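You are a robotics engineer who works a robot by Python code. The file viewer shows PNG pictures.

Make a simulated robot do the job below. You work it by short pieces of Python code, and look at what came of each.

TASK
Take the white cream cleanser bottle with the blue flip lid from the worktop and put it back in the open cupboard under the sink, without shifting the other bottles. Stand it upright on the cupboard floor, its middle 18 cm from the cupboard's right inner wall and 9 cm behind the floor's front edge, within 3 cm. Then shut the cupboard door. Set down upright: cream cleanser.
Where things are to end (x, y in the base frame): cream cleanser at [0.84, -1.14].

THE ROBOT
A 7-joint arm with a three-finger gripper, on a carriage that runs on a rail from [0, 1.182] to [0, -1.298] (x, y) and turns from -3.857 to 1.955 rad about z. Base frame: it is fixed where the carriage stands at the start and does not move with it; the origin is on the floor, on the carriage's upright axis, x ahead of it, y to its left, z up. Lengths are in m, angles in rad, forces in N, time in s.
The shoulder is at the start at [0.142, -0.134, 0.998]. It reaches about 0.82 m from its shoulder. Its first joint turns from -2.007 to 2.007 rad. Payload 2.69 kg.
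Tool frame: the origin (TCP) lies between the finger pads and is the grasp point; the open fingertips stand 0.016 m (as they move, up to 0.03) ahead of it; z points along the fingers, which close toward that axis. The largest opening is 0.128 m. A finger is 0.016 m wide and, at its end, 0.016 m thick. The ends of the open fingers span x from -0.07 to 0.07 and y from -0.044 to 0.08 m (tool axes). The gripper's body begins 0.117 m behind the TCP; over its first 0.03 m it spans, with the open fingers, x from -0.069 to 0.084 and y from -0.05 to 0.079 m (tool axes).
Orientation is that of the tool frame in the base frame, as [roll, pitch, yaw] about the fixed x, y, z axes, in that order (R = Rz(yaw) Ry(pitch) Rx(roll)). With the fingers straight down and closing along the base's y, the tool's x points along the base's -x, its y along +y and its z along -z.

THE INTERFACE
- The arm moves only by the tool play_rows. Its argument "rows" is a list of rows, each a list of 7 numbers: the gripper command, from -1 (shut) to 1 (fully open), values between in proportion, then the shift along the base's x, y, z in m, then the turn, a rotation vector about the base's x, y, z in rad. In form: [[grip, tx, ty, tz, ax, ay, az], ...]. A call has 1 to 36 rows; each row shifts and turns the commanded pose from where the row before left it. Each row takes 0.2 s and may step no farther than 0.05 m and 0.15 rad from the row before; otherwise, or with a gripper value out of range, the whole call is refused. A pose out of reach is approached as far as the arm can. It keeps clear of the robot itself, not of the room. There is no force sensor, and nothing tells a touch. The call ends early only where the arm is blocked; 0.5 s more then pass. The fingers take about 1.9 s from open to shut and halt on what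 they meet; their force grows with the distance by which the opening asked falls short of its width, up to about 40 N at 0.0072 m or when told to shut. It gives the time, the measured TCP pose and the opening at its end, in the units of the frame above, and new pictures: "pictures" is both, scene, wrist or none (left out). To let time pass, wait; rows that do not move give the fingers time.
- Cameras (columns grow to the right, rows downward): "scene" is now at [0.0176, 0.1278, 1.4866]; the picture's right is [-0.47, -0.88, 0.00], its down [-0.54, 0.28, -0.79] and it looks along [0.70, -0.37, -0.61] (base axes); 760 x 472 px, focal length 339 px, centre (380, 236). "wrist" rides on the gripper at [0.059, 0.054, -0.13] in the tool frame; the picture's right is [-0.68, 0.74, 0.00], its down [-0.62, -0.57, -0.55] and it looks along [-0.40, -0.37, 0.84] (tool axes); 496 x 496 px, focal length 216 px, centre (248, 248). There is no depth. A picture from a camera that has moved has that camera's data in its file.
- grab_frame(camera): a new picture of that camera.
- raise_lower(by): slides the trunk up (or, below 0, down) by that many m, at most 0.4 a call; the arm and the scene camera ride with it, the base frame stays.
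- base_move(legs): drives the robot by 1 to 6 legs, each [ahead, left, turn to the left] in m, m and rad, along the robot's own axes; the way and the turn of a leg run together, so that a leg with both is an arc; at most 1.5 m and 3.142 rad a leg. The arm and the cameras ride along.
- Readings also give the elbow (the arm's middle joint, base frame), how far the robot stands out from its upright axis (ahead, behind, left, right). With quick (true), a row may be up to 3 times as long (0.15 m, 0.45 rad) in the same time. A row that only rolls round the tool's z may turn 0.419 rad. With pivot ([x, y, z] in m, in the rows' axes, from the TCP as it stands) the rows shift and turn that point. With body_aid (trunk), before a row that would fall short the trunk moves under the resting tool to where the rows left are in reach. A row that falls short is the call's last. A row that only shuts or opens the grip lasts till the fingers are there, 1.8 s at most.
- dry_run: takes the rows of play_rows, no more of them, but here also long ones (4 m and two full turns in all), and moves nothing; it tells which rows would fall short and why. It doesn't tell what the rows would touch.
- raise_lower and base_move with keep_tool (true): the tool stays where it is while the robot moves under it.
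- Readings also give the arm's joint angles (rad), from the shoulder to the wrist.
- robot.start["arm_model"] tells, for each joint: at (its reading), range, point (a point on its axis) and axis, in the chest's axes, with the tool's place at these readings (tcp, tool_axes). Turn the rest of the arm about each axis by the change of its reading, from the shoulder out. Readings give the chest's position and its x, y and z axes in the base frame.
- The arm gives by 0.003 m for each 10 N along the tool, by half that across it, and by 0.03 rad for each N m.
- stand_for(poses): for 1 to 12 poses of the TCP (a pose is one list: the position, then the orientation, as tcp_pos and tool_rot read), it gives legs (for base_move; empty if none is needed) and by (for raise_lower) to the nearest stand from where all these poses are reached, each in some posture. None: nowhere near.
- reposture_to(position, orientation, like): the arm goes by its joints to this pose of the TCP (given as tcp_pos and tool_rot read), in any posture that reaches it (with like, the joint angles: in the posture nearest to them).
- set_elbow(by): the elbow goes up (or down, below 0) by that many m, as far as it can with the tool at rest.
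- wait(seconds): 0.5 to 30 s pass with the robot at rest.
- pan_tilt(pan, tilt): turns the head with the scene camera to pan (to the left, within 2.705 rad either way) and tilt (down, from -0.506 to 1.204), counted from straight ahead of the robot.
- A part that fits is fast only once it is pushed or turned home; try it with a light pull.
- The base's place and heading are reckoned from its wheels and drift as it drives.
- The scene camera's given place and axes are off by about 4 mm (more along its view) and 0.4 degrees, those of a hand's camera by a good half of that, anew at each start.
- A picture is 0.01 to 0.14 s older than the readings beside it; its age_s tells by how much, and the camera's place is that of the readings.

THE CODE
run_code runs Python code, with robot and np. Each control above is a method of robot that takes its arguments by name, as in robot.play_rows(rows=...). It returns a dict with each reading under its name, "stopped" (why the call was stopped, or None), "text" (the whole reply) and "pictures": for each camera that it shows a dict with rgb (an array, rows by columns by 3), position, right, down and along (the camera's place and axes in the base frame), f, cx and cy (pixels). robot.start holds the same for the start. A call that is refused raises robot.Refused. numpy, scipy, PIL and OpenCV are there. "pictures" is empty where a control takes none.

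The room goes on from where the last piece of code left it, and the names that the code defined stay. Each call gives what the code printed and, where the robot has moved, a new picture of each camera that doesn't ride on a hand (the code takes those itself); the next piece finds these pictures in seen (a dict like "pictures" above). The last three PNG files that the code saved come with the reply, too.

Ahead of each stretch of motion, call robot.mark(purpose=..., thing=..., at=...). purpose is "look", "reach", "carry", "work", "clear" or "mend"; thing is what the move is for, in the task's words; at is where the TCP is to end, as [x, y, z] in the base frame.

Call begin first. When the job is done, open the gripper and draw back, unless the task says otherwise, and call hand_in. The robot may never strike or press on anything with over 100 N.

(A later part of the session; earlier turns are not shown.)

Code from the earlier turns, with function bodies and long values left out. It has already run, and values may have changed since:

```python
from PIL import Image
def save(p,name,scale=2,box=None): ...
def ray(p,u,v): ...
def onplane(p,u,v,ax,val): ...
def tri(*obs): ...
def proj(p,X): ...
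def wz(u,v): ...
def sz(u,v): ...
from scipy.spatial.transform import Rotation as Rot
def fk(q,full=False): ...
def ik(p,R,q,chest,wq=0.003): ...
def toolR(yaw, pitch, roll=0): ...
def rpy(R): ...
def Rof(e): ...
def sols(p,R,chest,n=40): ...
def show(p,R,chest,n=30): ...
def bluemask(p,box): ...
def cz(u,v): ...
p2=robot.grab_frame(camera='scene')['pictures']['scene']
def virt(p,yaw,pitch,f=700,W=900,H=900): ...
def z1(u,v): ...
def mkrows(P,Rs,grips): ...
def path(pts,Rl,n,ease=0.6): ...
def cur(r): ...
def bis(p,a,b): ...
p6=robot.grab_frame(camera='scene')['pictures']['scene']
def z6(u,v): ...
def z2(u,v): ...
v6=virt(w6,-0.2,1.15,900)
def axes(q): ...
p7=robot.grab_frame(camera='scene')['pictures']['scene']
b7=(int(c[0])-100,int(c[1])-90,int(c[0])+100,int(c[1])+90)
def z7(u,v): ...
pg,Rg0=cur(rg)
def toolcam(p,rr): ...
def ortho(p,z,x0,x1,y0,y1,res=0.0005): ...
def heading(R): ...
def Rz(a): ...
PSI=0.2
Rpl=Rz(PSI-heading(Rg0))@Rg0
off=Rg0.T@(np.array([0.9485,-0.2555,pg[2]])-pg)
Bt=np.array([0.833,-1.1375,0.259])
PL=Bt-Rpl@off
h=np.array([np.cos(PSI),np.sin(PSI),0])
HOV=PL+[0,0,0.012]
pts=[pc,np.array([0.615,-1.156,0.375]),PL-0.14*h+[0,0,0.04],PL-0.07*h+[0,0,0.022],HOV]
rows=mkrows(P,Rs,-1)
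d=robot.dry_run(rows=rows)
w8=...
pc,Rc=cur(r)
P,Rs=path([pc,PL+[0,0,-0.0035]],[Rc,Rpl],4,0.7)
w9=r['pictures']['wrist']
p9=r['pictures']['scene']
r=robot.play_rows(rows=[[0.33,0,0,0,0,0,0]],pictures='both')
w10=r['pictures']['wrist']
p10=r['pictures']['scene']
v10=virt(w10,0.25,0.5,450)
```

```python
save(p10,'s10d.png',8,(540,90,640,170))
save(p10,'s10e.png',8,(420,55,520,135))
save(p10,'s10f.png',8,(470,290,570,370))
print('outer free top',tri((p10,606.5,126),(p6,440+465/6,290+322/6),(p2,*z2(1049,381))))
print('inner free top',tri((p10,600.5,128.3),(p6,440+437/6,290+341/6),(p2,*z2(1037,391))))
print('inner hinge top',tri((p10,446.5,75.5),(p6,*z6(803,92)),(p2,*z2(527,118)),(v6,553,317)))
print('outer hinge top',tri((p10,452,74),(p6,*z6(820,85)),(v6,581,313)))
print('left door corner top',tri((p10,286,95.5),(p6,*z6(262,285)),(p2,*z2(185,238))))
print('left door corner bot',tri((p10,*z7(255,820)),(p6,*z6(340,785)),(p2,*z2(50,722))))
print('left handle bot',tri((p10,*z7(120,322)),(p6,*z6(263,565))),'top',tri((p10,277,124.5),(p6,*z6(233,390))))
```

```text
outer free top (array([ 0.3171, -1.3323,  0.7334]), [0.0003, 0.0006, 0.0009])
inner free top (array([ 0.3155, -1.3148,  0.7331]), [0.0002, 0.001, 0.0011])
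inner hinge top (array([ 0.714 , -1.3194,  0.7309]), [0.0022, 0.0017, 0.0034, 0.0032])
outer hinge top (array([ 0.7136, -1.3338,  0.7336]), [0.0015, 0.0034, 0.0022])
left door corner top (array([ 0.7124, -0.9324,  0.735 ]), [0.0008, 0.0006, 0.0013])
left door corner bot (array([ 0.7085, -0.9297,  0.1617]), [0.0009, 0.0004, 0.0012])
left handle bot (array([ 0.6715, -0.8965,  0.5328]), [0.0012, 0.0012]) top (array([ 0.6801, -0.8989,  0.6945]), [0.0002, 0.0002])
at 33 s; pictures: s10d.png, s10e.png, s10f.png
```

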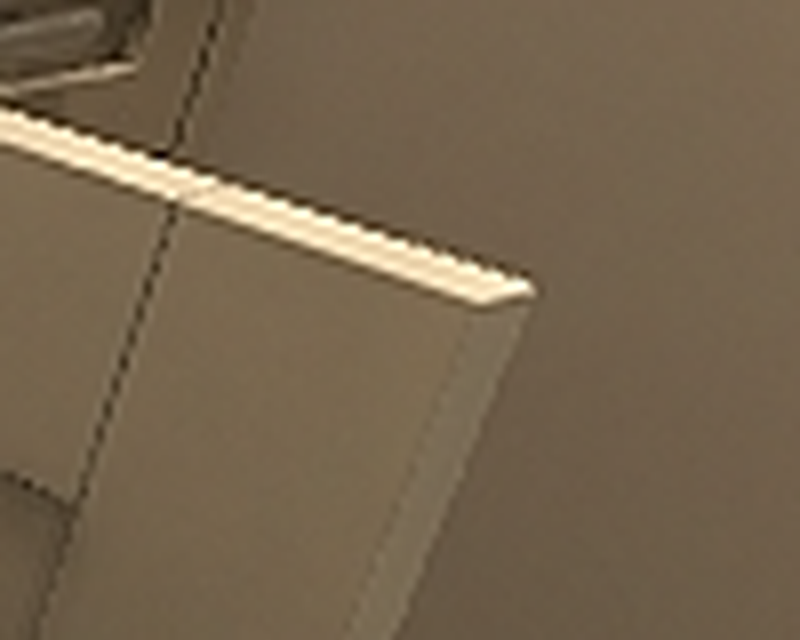

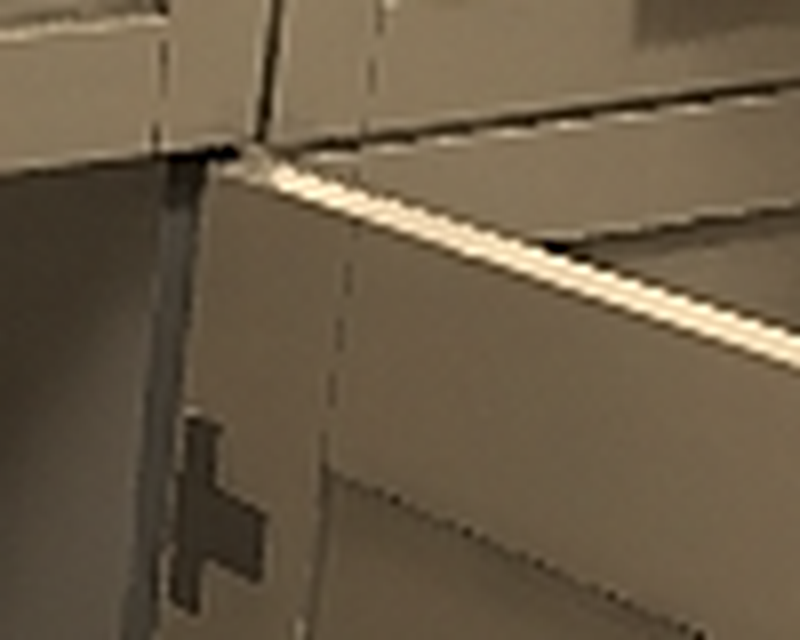

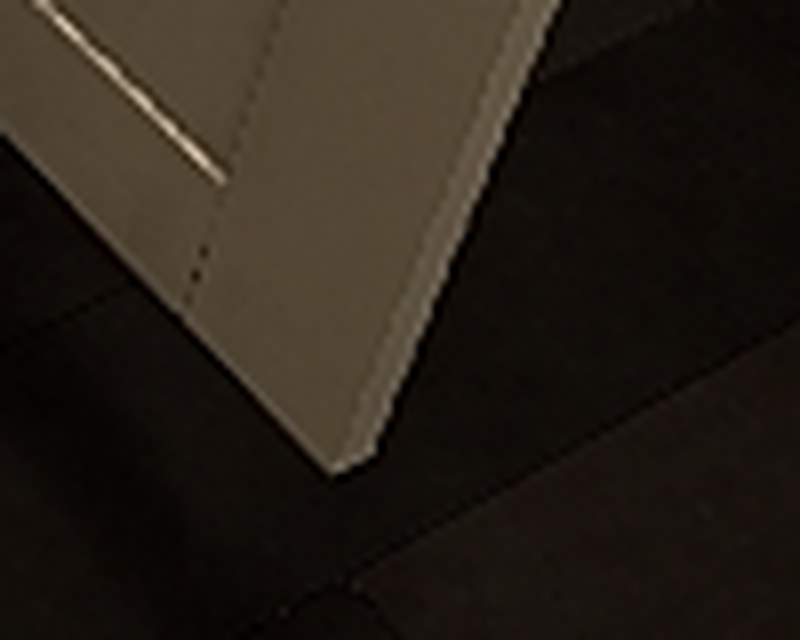

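```python
HG=np.array([0.714,-1.334])
TIPS=np.array([[0.0095*np.cos(a),0.0095*np.sin(a),0.021] for a in np.radians([90,210,330])])
def doorpose(th,gap,rad=0.357,z=0.37,yaw=None,pitch=None):
    u=np.array([-np.sin(th),np.cos(th),0]);n=np.array([-np.cos(th),-np.sin(th),0])
    k=th/(np.pi/2)
    R=toolR(0.25+0.27*k if yaw is None else yaw,0.45+0.15*k if pitch is None else pitch)
    c=TIPS@R.T;i=np.argmin(c@n)
    cm=c.mean(0)
    p=np.r_[HG,z]+u*rad-u*(cm@u)-np.array([0,0,cm[2]])+n*(gap+0.008-c[i]@n)
    return p,R
pc,Rc=cur(r)
zt=Rc[:,2];lf=-Rc[:,1]
pD,RD=doorpose(np.pi/2,0.02)
print(pD)
pts=[pc,pc-0.03*zt+0.002*lf,pc-0.125*zt+0.002*lf,[0.55,-1.175,0.325],[0.37,-1.215,0.355],[0.25,-1.30,0.375],[0.255,-1.375,0.385],pD]
Rl=[Rc,Rc,Rc,toolR(0.05,0.42),toolR(-0.1,0.75),toolR(0.05,0.9),toolR(0.35,0.78),RD]
P,Rs=path(pts,Rl,32,0.7)
gr=[0.33 if p[0]>0.69 else -1 for p in P]
rows1=mkrows(P,Rs,gr)
print(max(np.linalg.norm(x[1:4]) for x in rows1),max(np.linalg.norm(x[4:]) for x in rows1))
arc=[doorpose(t,0.0) for t in np.linspace(np.pi/2,0,17)]
ch=np.array(r['chest position']);q=np.array(r['joint angles'])
def ddist(X):
    return np.linalg.norm([max(0.316-X[0],0,X[0]-0.714),max(-1.334-X[1],0,X[1]+1.315),max(0.16-X[2],0,X[2]-0.735)])
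for i,(p,R) in enumerate(list(zip(P,Rs))+arc):
    q,e=ik(p,R,q,ch,0.002)
    _,_,pp=fk(q,True);pp=pp+ch
    print(i,p.round(3),q.round(2),'e%.4f'%e,'wr',pp[5].round(2),'el',pp[3].round(2),'d tip/body/cam/wr/el',*['%.3f'%ddist(X) for X in (p+0.02*R[:,2],p-0.13*R[:,2],p+R@[0.059,0.054,-0.13],pp[5],pp[3])])
print(robot.dry_run(rows=rows1)['text'])
```

```text
8] e0.0000 wr [ 0.5  -1.19  0.32] el [ 0.42 -1.12  0.54] d tip/body/cam/wr/el 0.195 0.153 0.102 0.123 0.192
5 [ 0.744 -1.142  0.273] [ 0.26  0.51  1.11  1.77 -0.61 -1.46 -2.5 ] e0.0000 wr [ 0.48 -1.2   0.33] el [ 0.41 -1.13  0.54] d tip/body/cam/wr/el 0.184 0.148 0.097 0.119 0.183
6 [ 0.72  -1.147  0.278] [ 0.28  0.55  1.08  1.86 -0.63 -1.51 -2.52] e0.0000 wr [ 0.45 -1.2   0.33] el [ 0.4  -1.14  0.55] d tip/body/cam/wr/el 0.174 0.143 0.092 0.113 0.173
7 [ 0.695 -1.152  0.283] [ 0.29  0.58  1.04  1.94 -0.66 -1.54 -2.54] e0.0000 wr [ 0.43 -1.21  0.34] el [ 0.38 -1.15  0.56] d tip/body/cam/wr/el 0.167 0.138 0.087 0.109 0.164
8 [ 0.669 -1.156  0.29 ] [ 0.31  0.63  0.99  2.04 -0.69 -1.56 -2.58] e0.0000 wr [ 0.4  -1.21  0.35] el [ 0.36 -1.16  0.58] d tip/body/cam/wr/el 0.163 0.135 0.084 0.108 0.157
9 [ 0.643 -1.16   0.298] [ 0.32  0.67  0.91  2.15 -0.72 -1.53 -2.62] e0.0000 wr [ 0.38 -1.2   0.37] el [ 0.35 -1.16  0.6 ] d tip/body/cam/wr/el 0.158 0.134 0.083 0.111 0.155
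10 [ 0.615 -1.164  0.307] [ 0.34  0.71  0.82  2.26 -0.76 -1.49 -2.65] e0.0000 wr [ 0.35 -1.2   0.39] el [ 0.33 -1.16  0.62] d tip/body/cam/wr/el 0.153 0.135 0.083 0.116 0.158
11 [ 0.587 -1.169  0.316] [ 0.36  0.74  0.72  2.37 -0.81 -1.42 -2.68] e0.0000 wr [ 0.33 -1.19  0.41] el [ 0.3  -1.15  0.64] d tip/body/cam/wr/el 0.148 0.135 0.083 0.122 0.166
12 [ 0.557 -1.174  0.323] [ 0.4   0.77  0.61  2.46 -0.88 -1.35 -2.69] e0.0000 wr [ 0.3  -1.19  0.43] el [ 0.28 -1.14  0.66] d tip/body/cam/wr/el 0.142 0.135 0.082 0.128 0.178
13 [ 0.525 -1.179  0.33 ] [ 0.45  0.8   0.51  2.53 -0.97 -1.27 -2.68] e0.0000 wr [ 0.27 -1.19  0.45] el [ 0.26 -1.13  0.68] d tip/body/cam/wr/el 0.136 0.132 0.079 0.135 0.193
14 [ 0.493 -1.185  0.336] [ 0.45  0.9   0.41  2.57 -1.12 -1.2  -2.62] e0.0000 wr [ 0.25 -1.18  0.48] el [ 0.23 -1.11  0.7 ] d tip/body/cam/wr/el 0.130 0.131 0.076 0.147 0.219
15 [ 0.46  -1.191  0.341] [ 0.43  1.03  0.31  2.57 -1.29 -1.13 -2.51] e0.0000 wr [ 0.23 -1.18  0.5 ] el [ 0.22 -1.09  0.71] d tip/body/cam/wr/el 0.123 0.128 0.073 0.160 0.248
16 [ 0.427 -1.198  0.346] [ 0.46  1.09  0.22  2.57 -1.46 -1.09 -2.4 ] e0.0000 wr [ 0.21 -1.18  0.52] el [ 0.2  -1.07  0.72] d tip/body/cam/wr/el 0.115 0.124 0.067 0.173 0.272
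17 [ 0.395 -1.207  0.351] [ 0.53  1.1   0.14  2.56 -1.61 -1.09 -2.28] e0.0000 wr [ 0.18 -1.19  0.53] el [ 0.19 -1.06  0.73] d tip/body/cam/wr/el 0.107 0.119 0.060 0.184 0.288
18 [ 0.364 -1.217  0.356] [ 0.6   1.11  0.09  2.52 -1.74 -1.11 -2.17] e0.0000 wr [ 0.16 -1.2   0.55] el [ 0.18 -1.05  0.73] d tip/body/cam/wr/el 0.096 0.117 0.051 0.194 0.296
19 [ 0.329 -1.232  0.361] [ 0.68  1.11  0.08  2.45 -1.87 -1.18 -2.08] e0.0000 wr [ 0.14 -1.22  0.56] el [ 0.17 -1.06  0.73] d tip/body/cam/wr/el 0.082 0.119 0.052 0.206 0.297
20 [ 0.293 -1.251  0.366] [ 0.76  1.08  0.1   2.35 -1.96 -1.26 -2.  ] e0.0000 wr [ 0.11 -1.24  0.58] el [ 0.16 -1.07  0.73] d tip/body/cam/wr/el 0.064 0.129 0.069 0.221 0.291
21 [ 0.265 -1.273  0.37 ] [ 0.83  1.04  0.15  2.22 -2.03 -1.34 -1.94] e0.0000 wr [ 0.09 -1.27  0.59] el [ 0.14 -1.09  0.73] d tip/body/cam/wr/el 0.057 0.141 0.089 0.234 0.283
22 [ 0.251 -1.294  0.374] [ 0.88  0.98  0.21  2.1  -2.05 -1.4  -1.88] e0.0000 wr [ 0.08 -1.3   0.59] el [ 0.13 -1.11  0.72] d tip/body/cam/wr/el 0.057 0.147 0.099 0.240 0.273
23 [ 0.25  -1.318  0.378] [ 0.92  0.9   0.29  1.96 -2.04 -1.48 -1.83] e0.0000 wr [ 0.08 -1.34  0.6 ] el [ 0.13 -1.14  0.71] d tip/body/cam/wr/el 0.053 0.147 0.104 0.241 0.259
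24 [ 0.251 -1.347  0.382] [ 0.99  0.79  0.41  1.77 -2.   -1.61 -1.79] e0.0000 wr [ 0.07 -1.38  0.59] el [ 0.12 -1.18  0.7 ] d tip/body/cam/wr/el 0.053 0.151 0.119 0.249 0.243
25 [ 0.253 -1.368  0.384] [ 1.07  0.68  0.53  1.6  -1.94 -1.75 -1.74] e0.0000 wr [ 0.07 -1.42  0.59] el [ 0.11 -1.21  0.68] d tip/body/cam/wr/el 0.058 0.160 0.135 0.263 0.234
26 [ 0.256 -1.375  0.385] [ 1.11  0.61  0.59  1.51 -1.89 -1.84 -1.71] e0.0000 wr [ 0.07 -1.45  0.58] el [ 0.1  -1.23  0.67] d tip/body/cam/wr/el 0.059 0.165 0.142 0.272 0.231
27 [ 0.265 -1.376  0.385] [ 1.13  0.57  0.64  1.46 -1.84 -1.9  -1.69] e0.0000 wr [ 0.07 -1.46  0.57] el [ 0.1  -1.24  0.66] d tip/body/cam/wr/el 0.052 0.161 0.140 0.271 0.226
28 [ 0.281 -1.376  0.385] [ 1.14  0.53  0.68  1.42 -1.8  -1.93 -1.67] e0.0000 wr [ 0.09 -1.47  0.57] el [ 0.11 -1.25  0.65] d tip/body/cam/wr/el 0.042 0.151 0.136 0.265 0.218
29 [ 0.298 -1.377  0.384] [ 1.14  0.49  0.71  1.38 -1.76 -1.96 -1.65] e0.0000 wr [ 0.1  -1.48  0.56] el [ 0.12 -1.26  0.64] d tip/body/cam/wr/el 0.036 0.140 0.131 0.256 0.209
30 [ 0.315 -1.377  0.383] [ 1.13  0.46  0.74  1.35 -1.72 -1.97 -1.64] e0.0000 wr [ 0.12 -1.48  0.55] el [ 0.12 -1.26  0.64] d tip/body/cam/wr/el 0.035 0.130 0.128 0.248 0.200
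31 [ 0.33  -1.377  0.383] [ 1.13  0.43  0.77  1.32 -1.69 -1.98 -1.62] e0.0000 wr [ 0.13 -1.49  0.55] el [ 0.13 -1.27  0.63] d tip/body/cam/wr/el 0.035 0.123 0.127 0.241 0.192
32 [ 0.342 -1.377  0.382] [ 1.13  0.41  0.79  1.3  -1.67 -1.99 -1.61] e0.0000 wr [ 0.14 -1.49  0.54] el [ 0.13 -1.27  0.63] d tip/body/cam/wr/el 0.035 0.117 0.127 0.235 0.186
33 [ 0.342 -1.357  0.382] [ 1.08  0.47  0.73  1.43 -1.7  -1.94 -1.69] e0.0000 wr [ 0.14 -1.47  0.54] el [ 0.14 -1.26  0.64] d tip/body/cam/wr/el 0.015 0.102 0.107 0.222 0.187
34 [ 0.342 -1.322  0.382] [ 1.01  0.57  0.63  1.64 -1.75 -1.85 -1.82] e0.0000 wr [ 0.14 -1.43  0.54] el [ 0.14 -1.23  0.66] d tip/body/cam/wr/el 0.001 0.079 0.073 0.204 0.193
35 [ 0.346 -1.287  0.382] [ 0.95  0.66  0.55  1.82 -1.78 -1.77 -1.93] e0.0000 wr [ 0.14 -1.4   0.54] el [ 0.15 -1.21  0.68] d tip/body/cam/wr/el 0.036 0.067 0.038 0.188 0.201
36 [ 0.352 -1.252  0.381] [ 0.89  0.73  0.47  1.99 -1.79 -1.7  -2.03] e0.0000 wr [ 0.14 -1.36  0.53] el [ 0.15 -1.18  0.69] d tip/body/cam/wr/el 0.070 0.063 0.008 0.175 0.211
37 [ 0.363 -1.218  0.381] [ 0.83  0.8   0.39  2.14 -1.8  -1.64 -2.11] e0.0000 wr [ 0.15 -1.32  0.53] el [ 0.16 -1.16  0.7 ] d tip/body/cam/wr/el 0.104 0.071 0.014 0.166 0.221
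38 [ 0.376 -1.186  0.381] [ 0.77  0.85  0.33  2.27 -1.79 -1.57 -2.19] e0.0000 wr [ 0.16 -1.29  0.53] el [ 0.17 -1.14  0.71] d tip/body/cam/wr/el 0.136 0.092 0.047 0.158 0.232
39 [ 0.393 -1.155  0.381] [ 0.71  0.89  0.27  2.39 -1.76 -1.52 -2.25] e0.0000 wr [ 0.17 -1.25  0.53] el [ 0.18 -1.11  0.72] d tip/body/cam/wr/el 0.167 0.118 0.078 0.155 0.244
40 [ 0.413 -1.125  0.381] [ 0.63  0.92  0.22  2.5  -1.71 -1.46 -2.31] e0.0000 wr [ 0.19 -1.22  0.52] el [ 0.19 -1.09  0.72] d tip/body/cam/wr/el 0.196 0.146 0.108 0.157 0.256
41 [ 0.435 -1.098  0.381] [ 0.52  0.98  0.2   2.57 -1.66 -1.42 -2.35] e0.0000 wr [ 0.21 -1.19  0.52] el [ 0.2  -1.07  0.72] d tip/body/cam/wr/el 0.223 0.175 0.136 0.164 0.270
42 [ 0.46  -1.073  0.38 ] [ 0.33  1.13  0.21  2.57 -1.6  -1.4  -2.36] e0.0000 wr [ 0.23 -1.16  0.52] el [ 0.22 -1.04  0.72] d tip/body/cam/wr/el 0.248 0.201 0.161 0.175 0.287
43 [ 0.488 -1.051  0.38 ] [ 0.17  1.2   0.22  2.57 -1.51 -1.36 -2.37] e0.0000 wr [ 0.26 -1.14  0.52] el [ 0.23 -1.02  0.72] d tip/body/cam/wr/el 0.270 0.225 0.184 0.189 0.303
44 [ 0.517 -1.031  0.38 ] [ 0.06  1.19  0.23  2.57 -1.4  -1.31 -2.39] e0.0000 wr [ 0.28 -1.11  0.51] el [ 0.25 -1.01  0.72] d tip/body/cam/wr/el 0.290 0.246 0.205 0.205 0.316
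45 [ 0.548 -1.015  0.38 ] [-0.03  1.15  0.25  2.54 -1.27 -1.26 -2.4 ] e0.0000 wr [ 0.31 -1.09  0.51] el [ 0.26 -0.99  0.72] d tip/body/cam/wr/el 0.306 0.265 0.222 0.223 0.327
46 [ 0.581 -1.001  0.38 ] [-0.12  1.1   0.29  2.5  -1.15 -1.2  -2.41] e0.0000 wr [ 0.34 -1.07  0.51] el [ 0.28 -0.98  0.71] d tip/body/cam/wr/el 0.319 0.280 0.236 0.240 0.337
47 [ 0.615 -0.991  0.379] [-0.18  1.05  0.34  2.42 -1.05 -1.15 -2.41] e0.0000 wr [ 0.38 -1.06  0.51] el [ 0.3  -0.97  0.71] d tip/body/cam/wr/el 0.329 0.291 0.247 0.254 0.345
48 [ 0.65  -0.985  0.379] [-0.23  0.99  0.39  2.33 -0.97 -1.09 -2.4 ] e0.0000 wr [ 0.41 -1.05  0.5 ] el [ 0.32 -0.96  0.7 ] d tip/body/cam/wr/el 0.335 0.300 0.254 0.264 0.352
49 [ 0.685 -0.982  0.379] [-0.26  0.93  0.45  2.23 -0.91 -1.03 -2.38] e0.0000 wr [ 0.44 -1.04  0.5 ] el [ 0.33 -0.96  0.69] d tip/body/cam/wr/el 0.338 0.304 0.258 0.271 0.356
every row is in reach
at 33 s; pictures: scene
```

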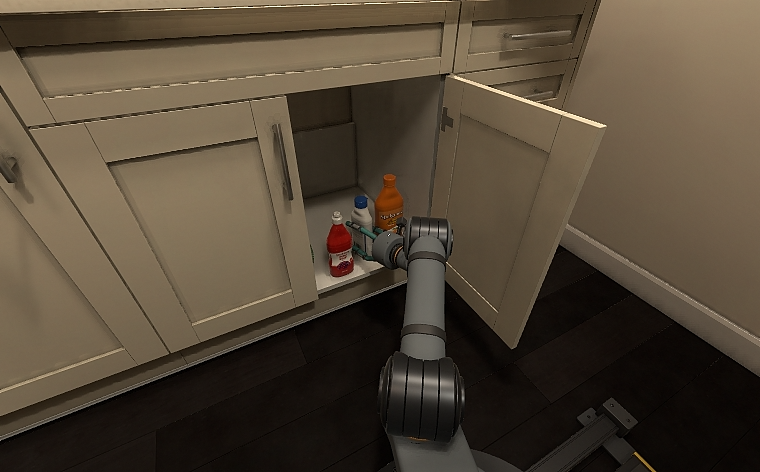

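```python
pts=[pc,pc-0.03*zt+0.002*lf,pc-0.125*zt+0.002*lf,[0.55,-1.165,0.325],[0.37,-1.195,0.355],[0.245,-1.285,0.375],[0.25,-1.372,0.385],pD]
P,Rs=path(pts,Rl,30,0.7)
gr=[0.33 if p[0]>0.70 else -1 for p in P]
rows1=mkrows(P,Rs,gr)
print(max(np.linalg.norm(x[1:4]) for x in rows1),max(np.linalg.norm(x[4:]) for x in rows1))
print('min clearances',np.min([[ddist(X) for X in (p+0.02*R[:,2],p-0.13*R[:,2],p+R@[0.059,0.054,-0.13])] for p,R in zip(P[:-4],Rs[:-4])],0))
d=robot.dry_run(rows=rows1);print(d['text'])
if 'every row' in d['text']:
    k=7
    robot.mark(purpose='clear',thing='cream cleanser bottle',at=P[k].tolist())
    robot.mark(purpose='reach',thing='cupboard door',at=pD.tolist())
    r=robot.play_rows(rows=rows1,pictures='both')
    print(r['text'])
    w11=r['pictures']['wrist'];p11=r['pictures']['scene']
    save(p11,'s11z.png',5,b7)
    v11=virt(w11,0.75,0.7,350);save(v11,'v11.png',1)
```

```text
0.04471984017997377 0.10828807650653398
min clearances [0.0451 0.1353 0.0677]
every row is in reach
time_s: 39.3
tcp_pos: [0.3451, -1.3765, 0.3814]
tool_rot: [3.135, -0.969, 0.523]
width: 0.0022
joint angles: [0.97, 0.611, 0.833, 1.206, -1.637, -2.079, -1.552]
elbow: [0.1458, -1.2662, 0.6125]
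joints allow a turn about the tool's z of: [4.538, -2.269]
trunk travel left (down, up): [-0.064, 0.926]
robot x, y, heading: [0.0006, -0.9015, 0.001]
stands out: [0.377, 0.218, 2.292, 0.644]
chest position: [-0.0004, -0.9001, 0.4468]
chest axes: [[1.0, -0.0002, 0.0], [0.0002, 1.0, 0.0], [0.0, 0.0, 1.0]]
head pan, tilt: [-0.485, 0.653]
at 39 s; pictures: scene, s11z.png, v11.png
```

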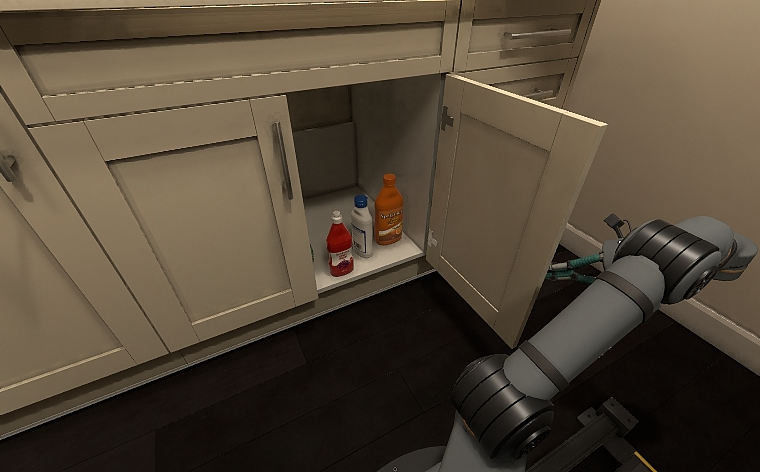

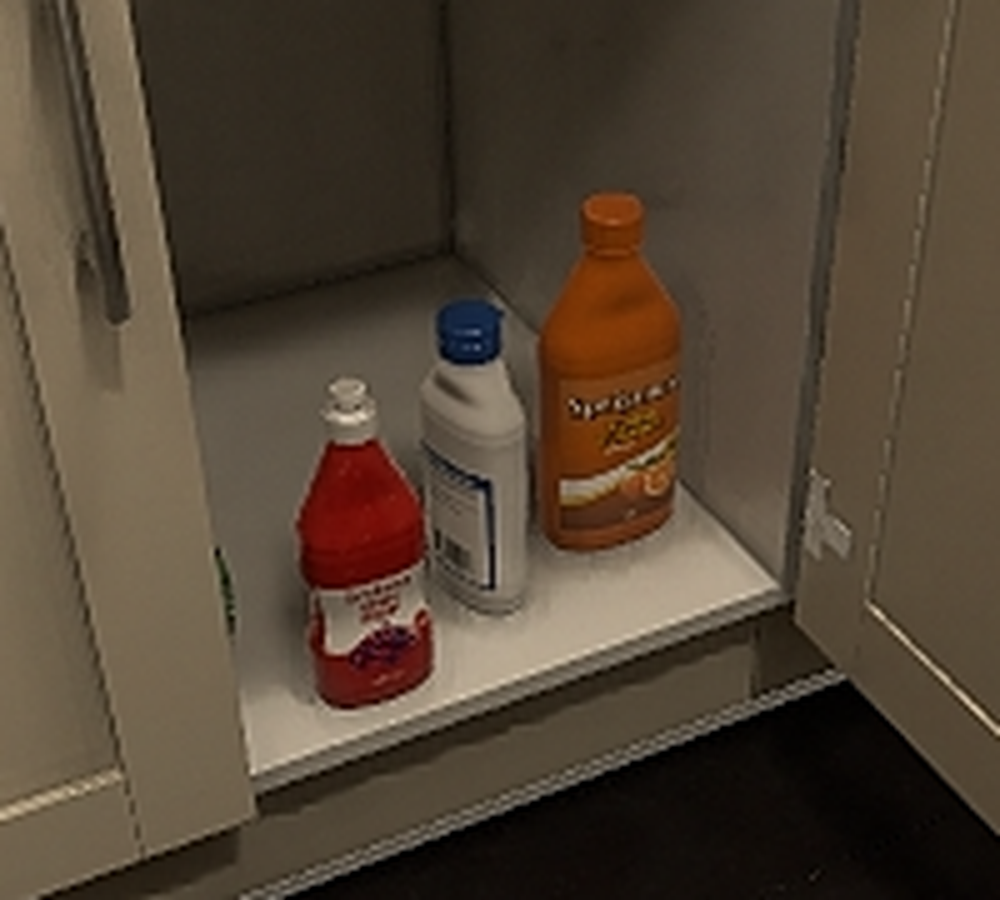

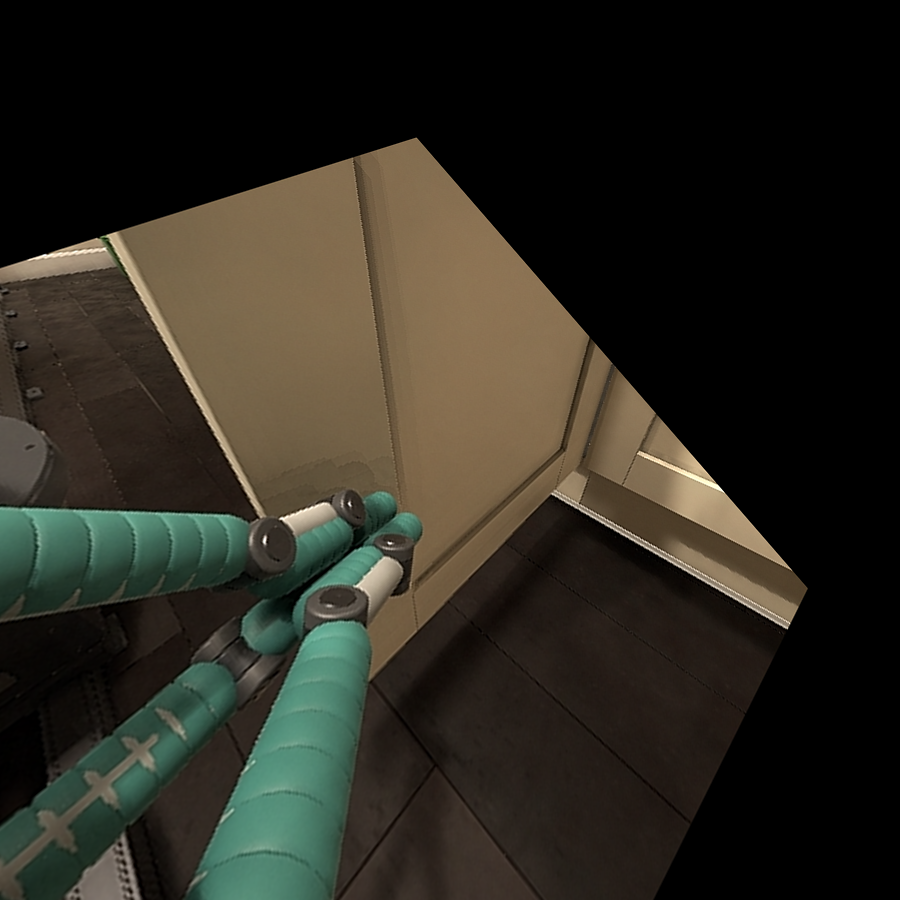

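```python
cap=onplane(p11,*z7(469,312),2,0.168+0.219);print('cap top',cap)
foot=onplane(p11,*z7(497,612),2,0.166);print('foot near end',foot,'-> centre',foot+0.036*h)
cor=onplane(p11,*z7(781,588),2,0.166);print('corner',cor,'bottle from wall',cap[1]-cor[1],'behind edge',cap[0]-cor[0])
print('red',onplane(p11,*z7(348,390),2,0.392),onplane(p7,*z7(349,392),2,0.392),'orange',onplane(p11,*z7(613,206),2,0.418),onplane(p7,*z7(614,208),2,0.418))
print('door outer edge',onplane(v11,190,375,1,-1.333),'stile edge',onplane(v11,383,375,1,-1.333))
pc,Rc=cur(r)
# arc: ease in over the 2 cm gap, sweep, slow down, stop 1 cm short of shut
n=24
t=np.linspace(0,1,n+1);t=0.15*t+0.85*(1-np.cos(np.pi*t))/2
th0=np.pi/2+0.02/0.357;th1=0.03
A=[doorpose(th0+(th1-th0)*x,0.0) for x in t]
P=[pc]+[a[0] for a in A[1:]];Rs=[Rc]+[a[1] for a in A[1:]]
rows2=mkrows(P,Rs,-1)
print(np.array(P).round(3)[[0,1,2,3,12,-2,-1]],max(np.linalg.norm(x[1:4]) for x in rows2))
print(robot.dry_run(rows=rows2)['text'])
```

```text
cap top [ 0.8273 -1.1341  0.387 ]
foot near end [ 0.8023 -1.1347  0.166 ] -> centre [ 0.8375 -1.1276  0.166 ]
corner [ 0.7339 -1.318   0.166 ] bottle from wall 0.18388311315292705 behind edge 0.09339715464035947
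red [ 0.7747 -1.0347  0.392 ] [ 0.7756 -1.0355  0.392 ] orange [ 0.8547 -1.2484  0.418 ] [ 0.8553 -1.2495  0.418 ]
door outer edge [ 0.3237 -1.333   0.4511] stile edge [ 0.3953 -1.333   0.4232]
[[ 0.345 -1.376  0.381]
 [ 0.343 -1.371  0.382]
 [ 0.342 -1.362  0.382]
 [ 0.342 -1.348  0.382]
 [ 0.425 -1.11   0.381]
 [ 0.669 -0.983  0.379]
 [ 0.675 -0.982  0.379]] 0.035528625951241274
every row is in reach
at 39 s; pictures: scene
```

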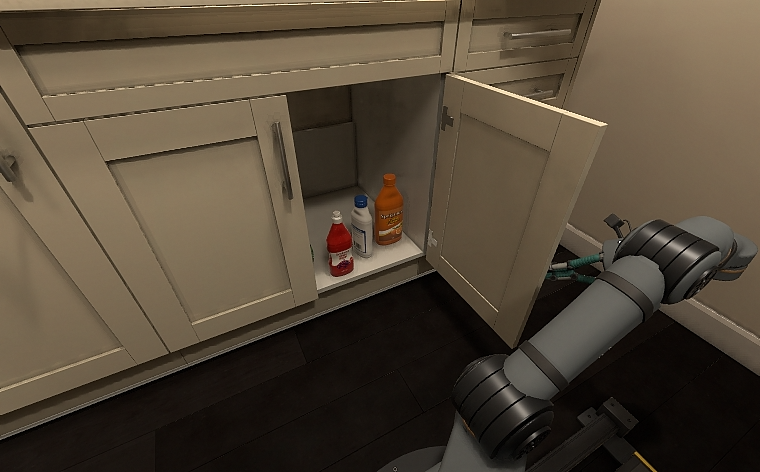

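```python
robot.mark(purpose='work',thing='cupboard door',at=doorpose(0,0)[0].tolist())
r=robot.play_rows(rows=rows2,pictures='both')
print(r['text'])
w12=r['pictures']['wrist'];p12=r['pictures']['scene']
save(p12,'s12z.png',4,(240,50,490,330))
v12=virt(w12,0.45,0.6,400);save(v12,'v12.png',1)
```

```text
time_s: 44.4
tcp_pos: [0.6725, -0.982, 0.3782]
tool_rot: [3.141, -1.118, 0.26]
width: 0.0022
joint angles: [-0.476, 1.236, 0.497, 2.11, -1.047, -1.061, -2.278]
elbow: [0.3203, -0.944, 0.6857]
joints allow a turn about the tool's z of: [5.585, -1.571]
trunk travel left (down, up): [-0.064, 0.926]
robot x, y, heading: [0.0006, -0.9015, 0.001]
stands out: [0.704, 0.219, 2.292, 0.608]
chest position: [0.0002, -0.8996, 0.448]
chest axes: [[1.0, -0.0002, 0.0], [0.0002, 1.0, 0.0], [0.0, 0.0, 1.0]]
head pan, tilt: [-0.485, 0.653]
at 44 s; pictures: scene, s12z.png, v12.png
```

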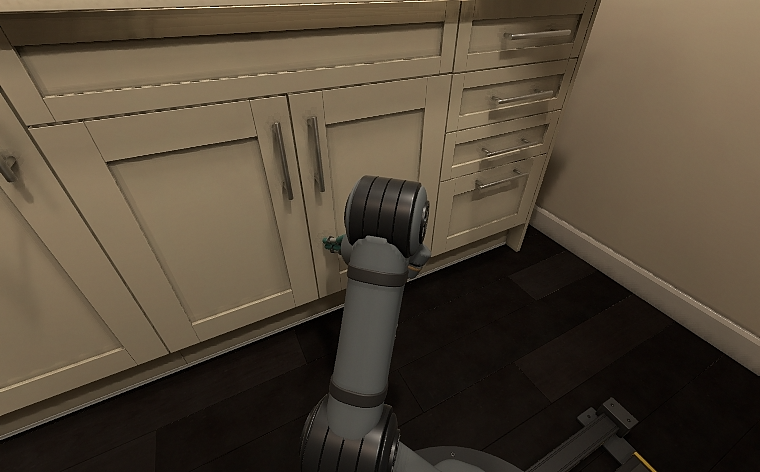

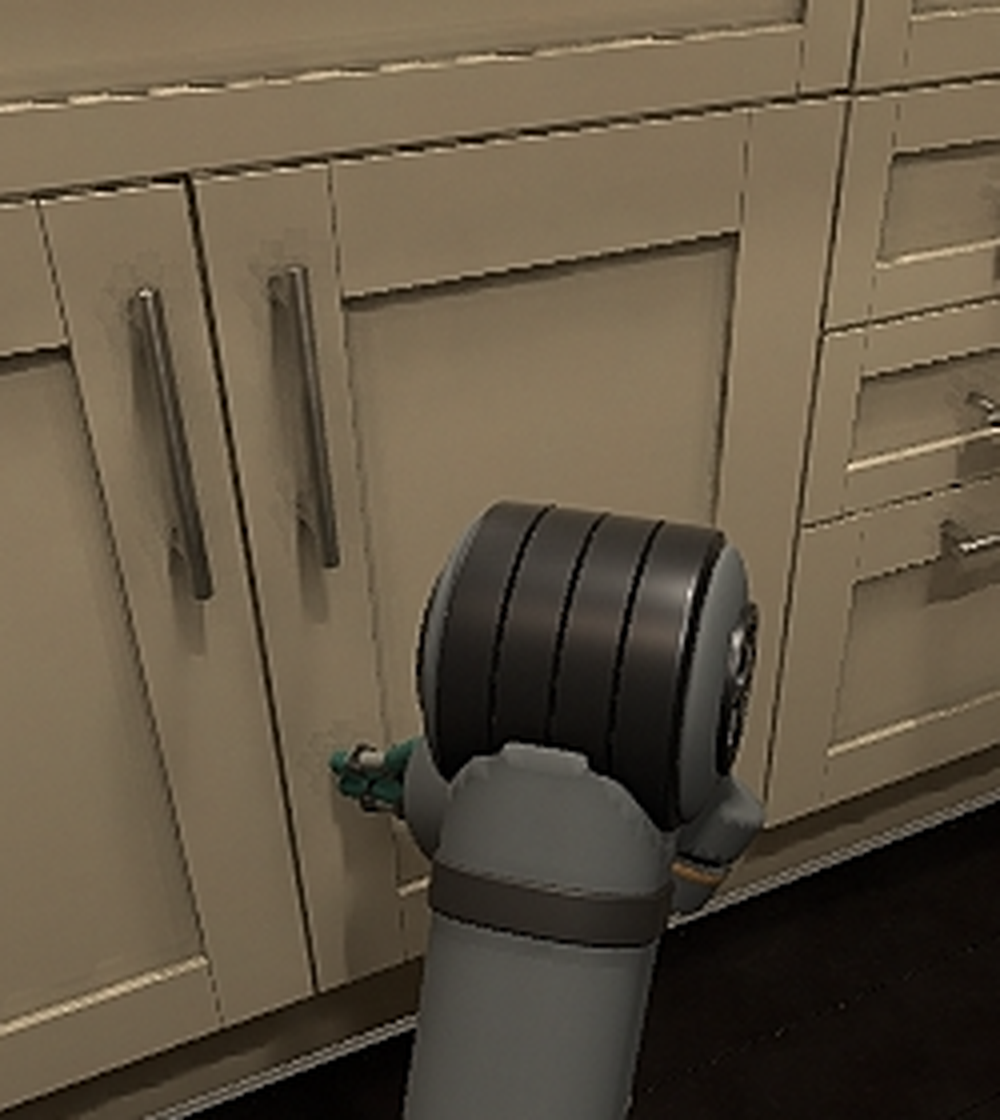

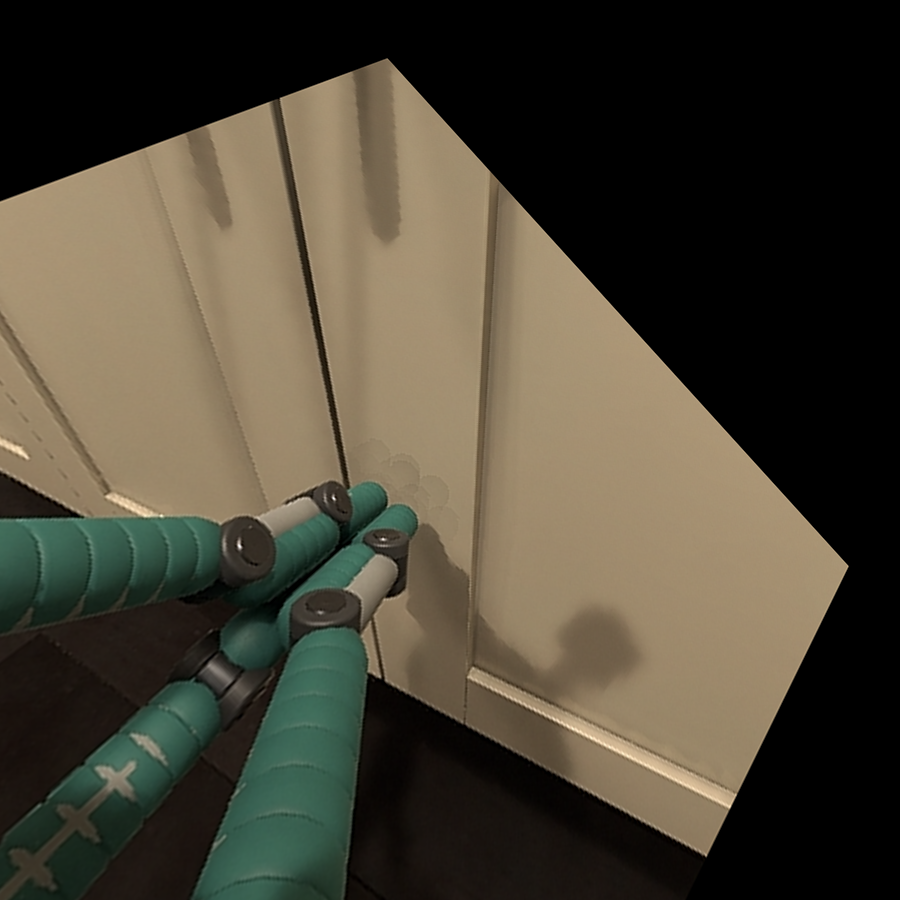

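```python
def z12(u,v): return (240+u/4,50+v/4)
print('handle tops',onplane(p12,*z12(146,293),2,0.695),onplane(p12,*z12(297,270),2,0.695))
print('handle bottoms',onplane(p12,*z12(204,597),2,0.533),onplane(p12,*z12(332,566),2,0.533))
print('bottom edge',onplane(p12,*z12(222,1027),2,0.162),onplane(p12,*z12(311,994),2,0.162),onplane(p12,*z12(321,991),2,0.162),onplane(p12,*z12(403,960),2,0.162))
save(p12,'s12a.png',14,(265,80,325,125));save(p12,'s12b.png',14,(290,275,350,320))
o=ortho(w12,0.162,0.62,0.80,-1.15,-0.8,0.0004);Image.fromarray(o).save('o2.png')
```

```text
handle tops [ 0.6818 -0.8989  0.695 ] [ 0.68  -0.974  0.695]
handle bottoms [ 0.6692 -0.8973  0.533 ] [ 0.6685 -0.9706  0.533 ]
bottom edge [ 0.708  -0.8614  0.162 ] [ 0.7081 -0.9288  0.162 ] [ 0.7075 -0.9363  0.162 ] [ 0.7082 -1.0022  0.162 ]
at 44 s; pictures: s12a.png, s12b.png, o2.png
```

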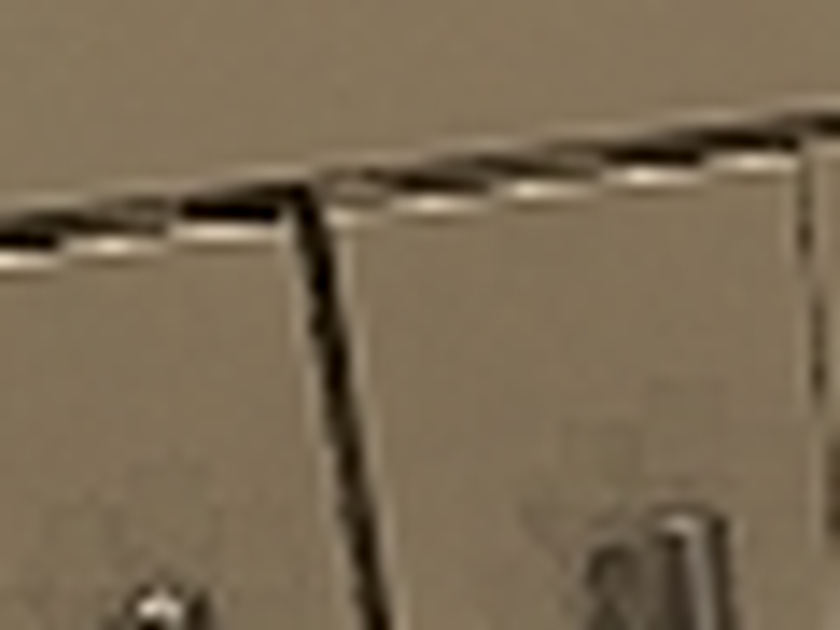

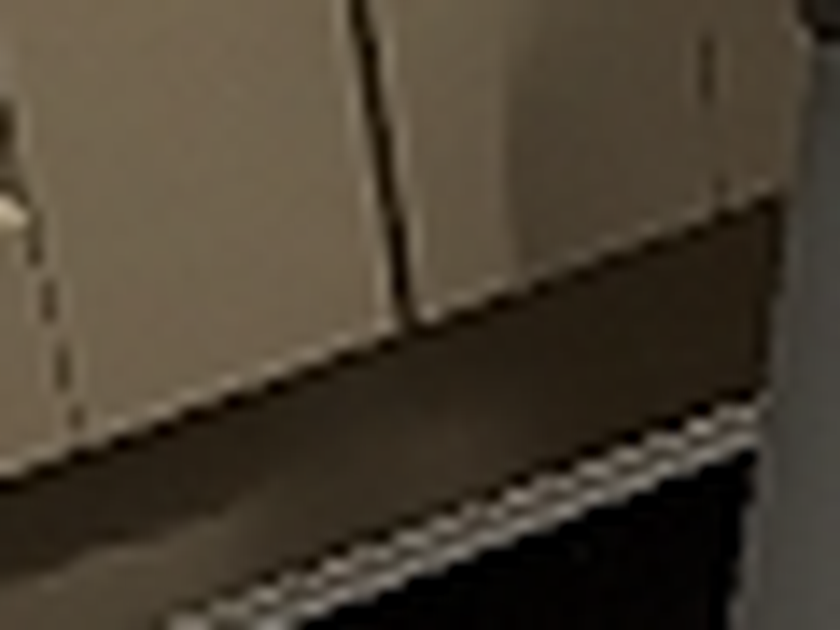

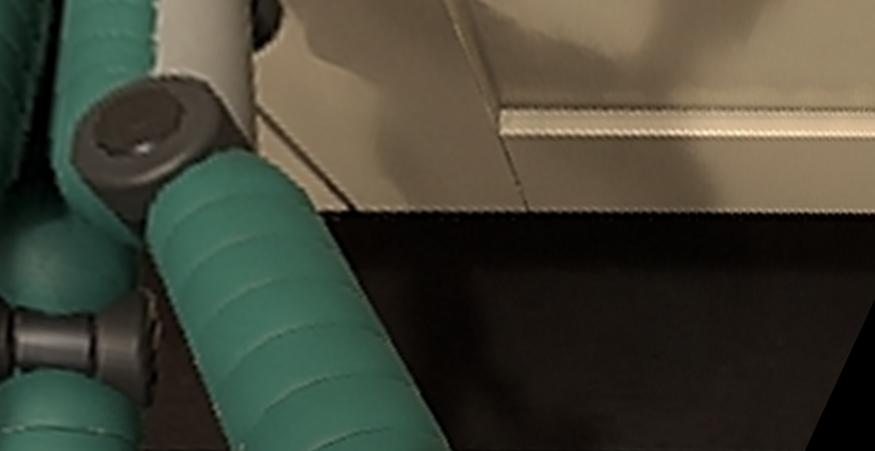

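```python
pc,Rc=cur(r)
END=pc+np.array([-0.125,-0.06,0.02])
P,Rs=path([pc,END],[Rc,Rc],10,0.7)
rows3=mkrows(P,Rs,[-1,-1]+[1]*9)
d=robot.dry_run(rows=rows3);print(d['text'])
if 'every row' in d['text']:
    robot.mark(purpose='clear',thing='cupboard door',at=END.tolist())
    r=robot.play_rows(rows=rows3,pictures='both')
    print(r['text'])
    p13=r['pictures']['scene'];w13=r['pictures']['wrist']
    save(p13,'s13z.png',4,(240,50,490,330))
    save(virt(w13,0.3,0.5,400),'v13.png',1)
```

```text
every row is in reach
time_s: 46.9
tcp_pos: [0.546, -1.0434, 0.3986]
tool_rot: [-3.13, -1.117, 0.246]
width: 0.1276
joint angles: [-0.267, 1.485, 0.318, 2.33, -1.342, -1.333, -2.213]
elbow: [0.2542, -0.9776, 0.7077]
joints allow a turn about the tool's z of: [5.236, -0.873]
trunk travel left (down, up): [-0.064, 0.926]
robot x, y, heading: [0.0006, -0.9015, 0.001]
stands out: [0.584, 0.219, 2.292, 0.608]
chest position: [0.0002, -0.8996, 0.448]
chest axes: [[1.0, -0.0002, 0.0], [0.0002, 1.0, 0.0], [0.0, 0.0, 1.0]]
head pan, tilt: [-0.485, 0.653]
at 47 s; pictures: scene, s13z.png, v13.png
```

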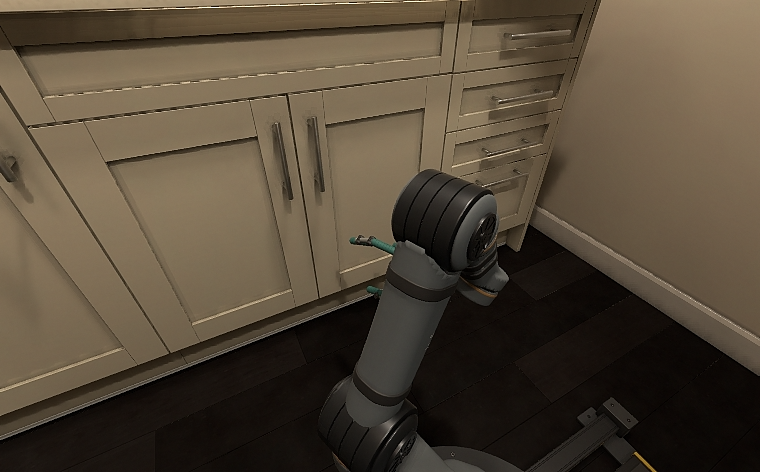

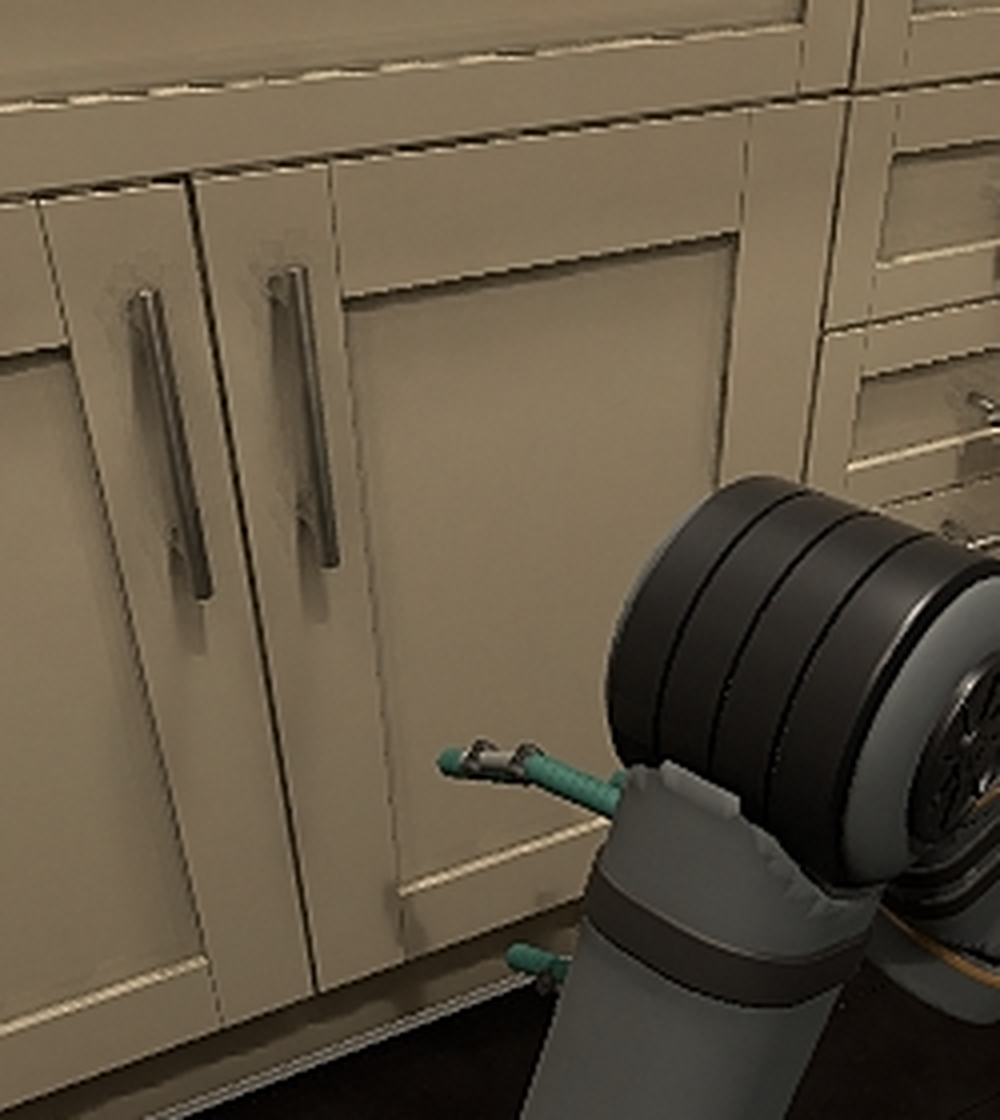

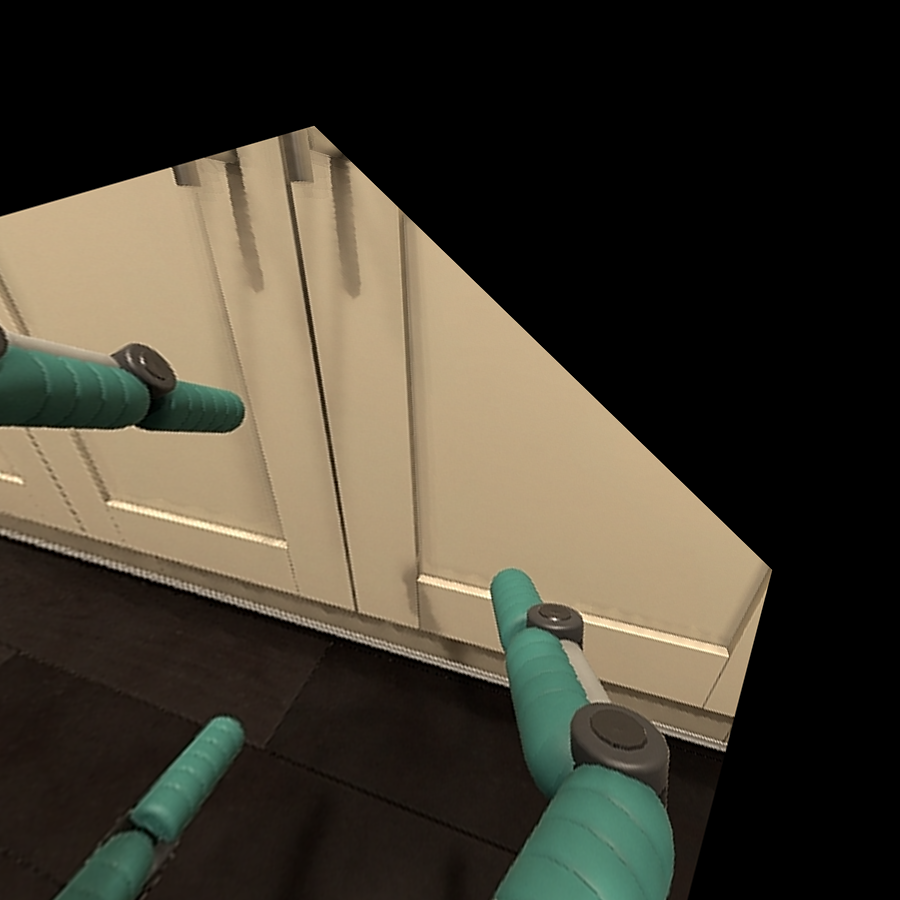

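Request:
hand_in()

```text
Handed in.
```

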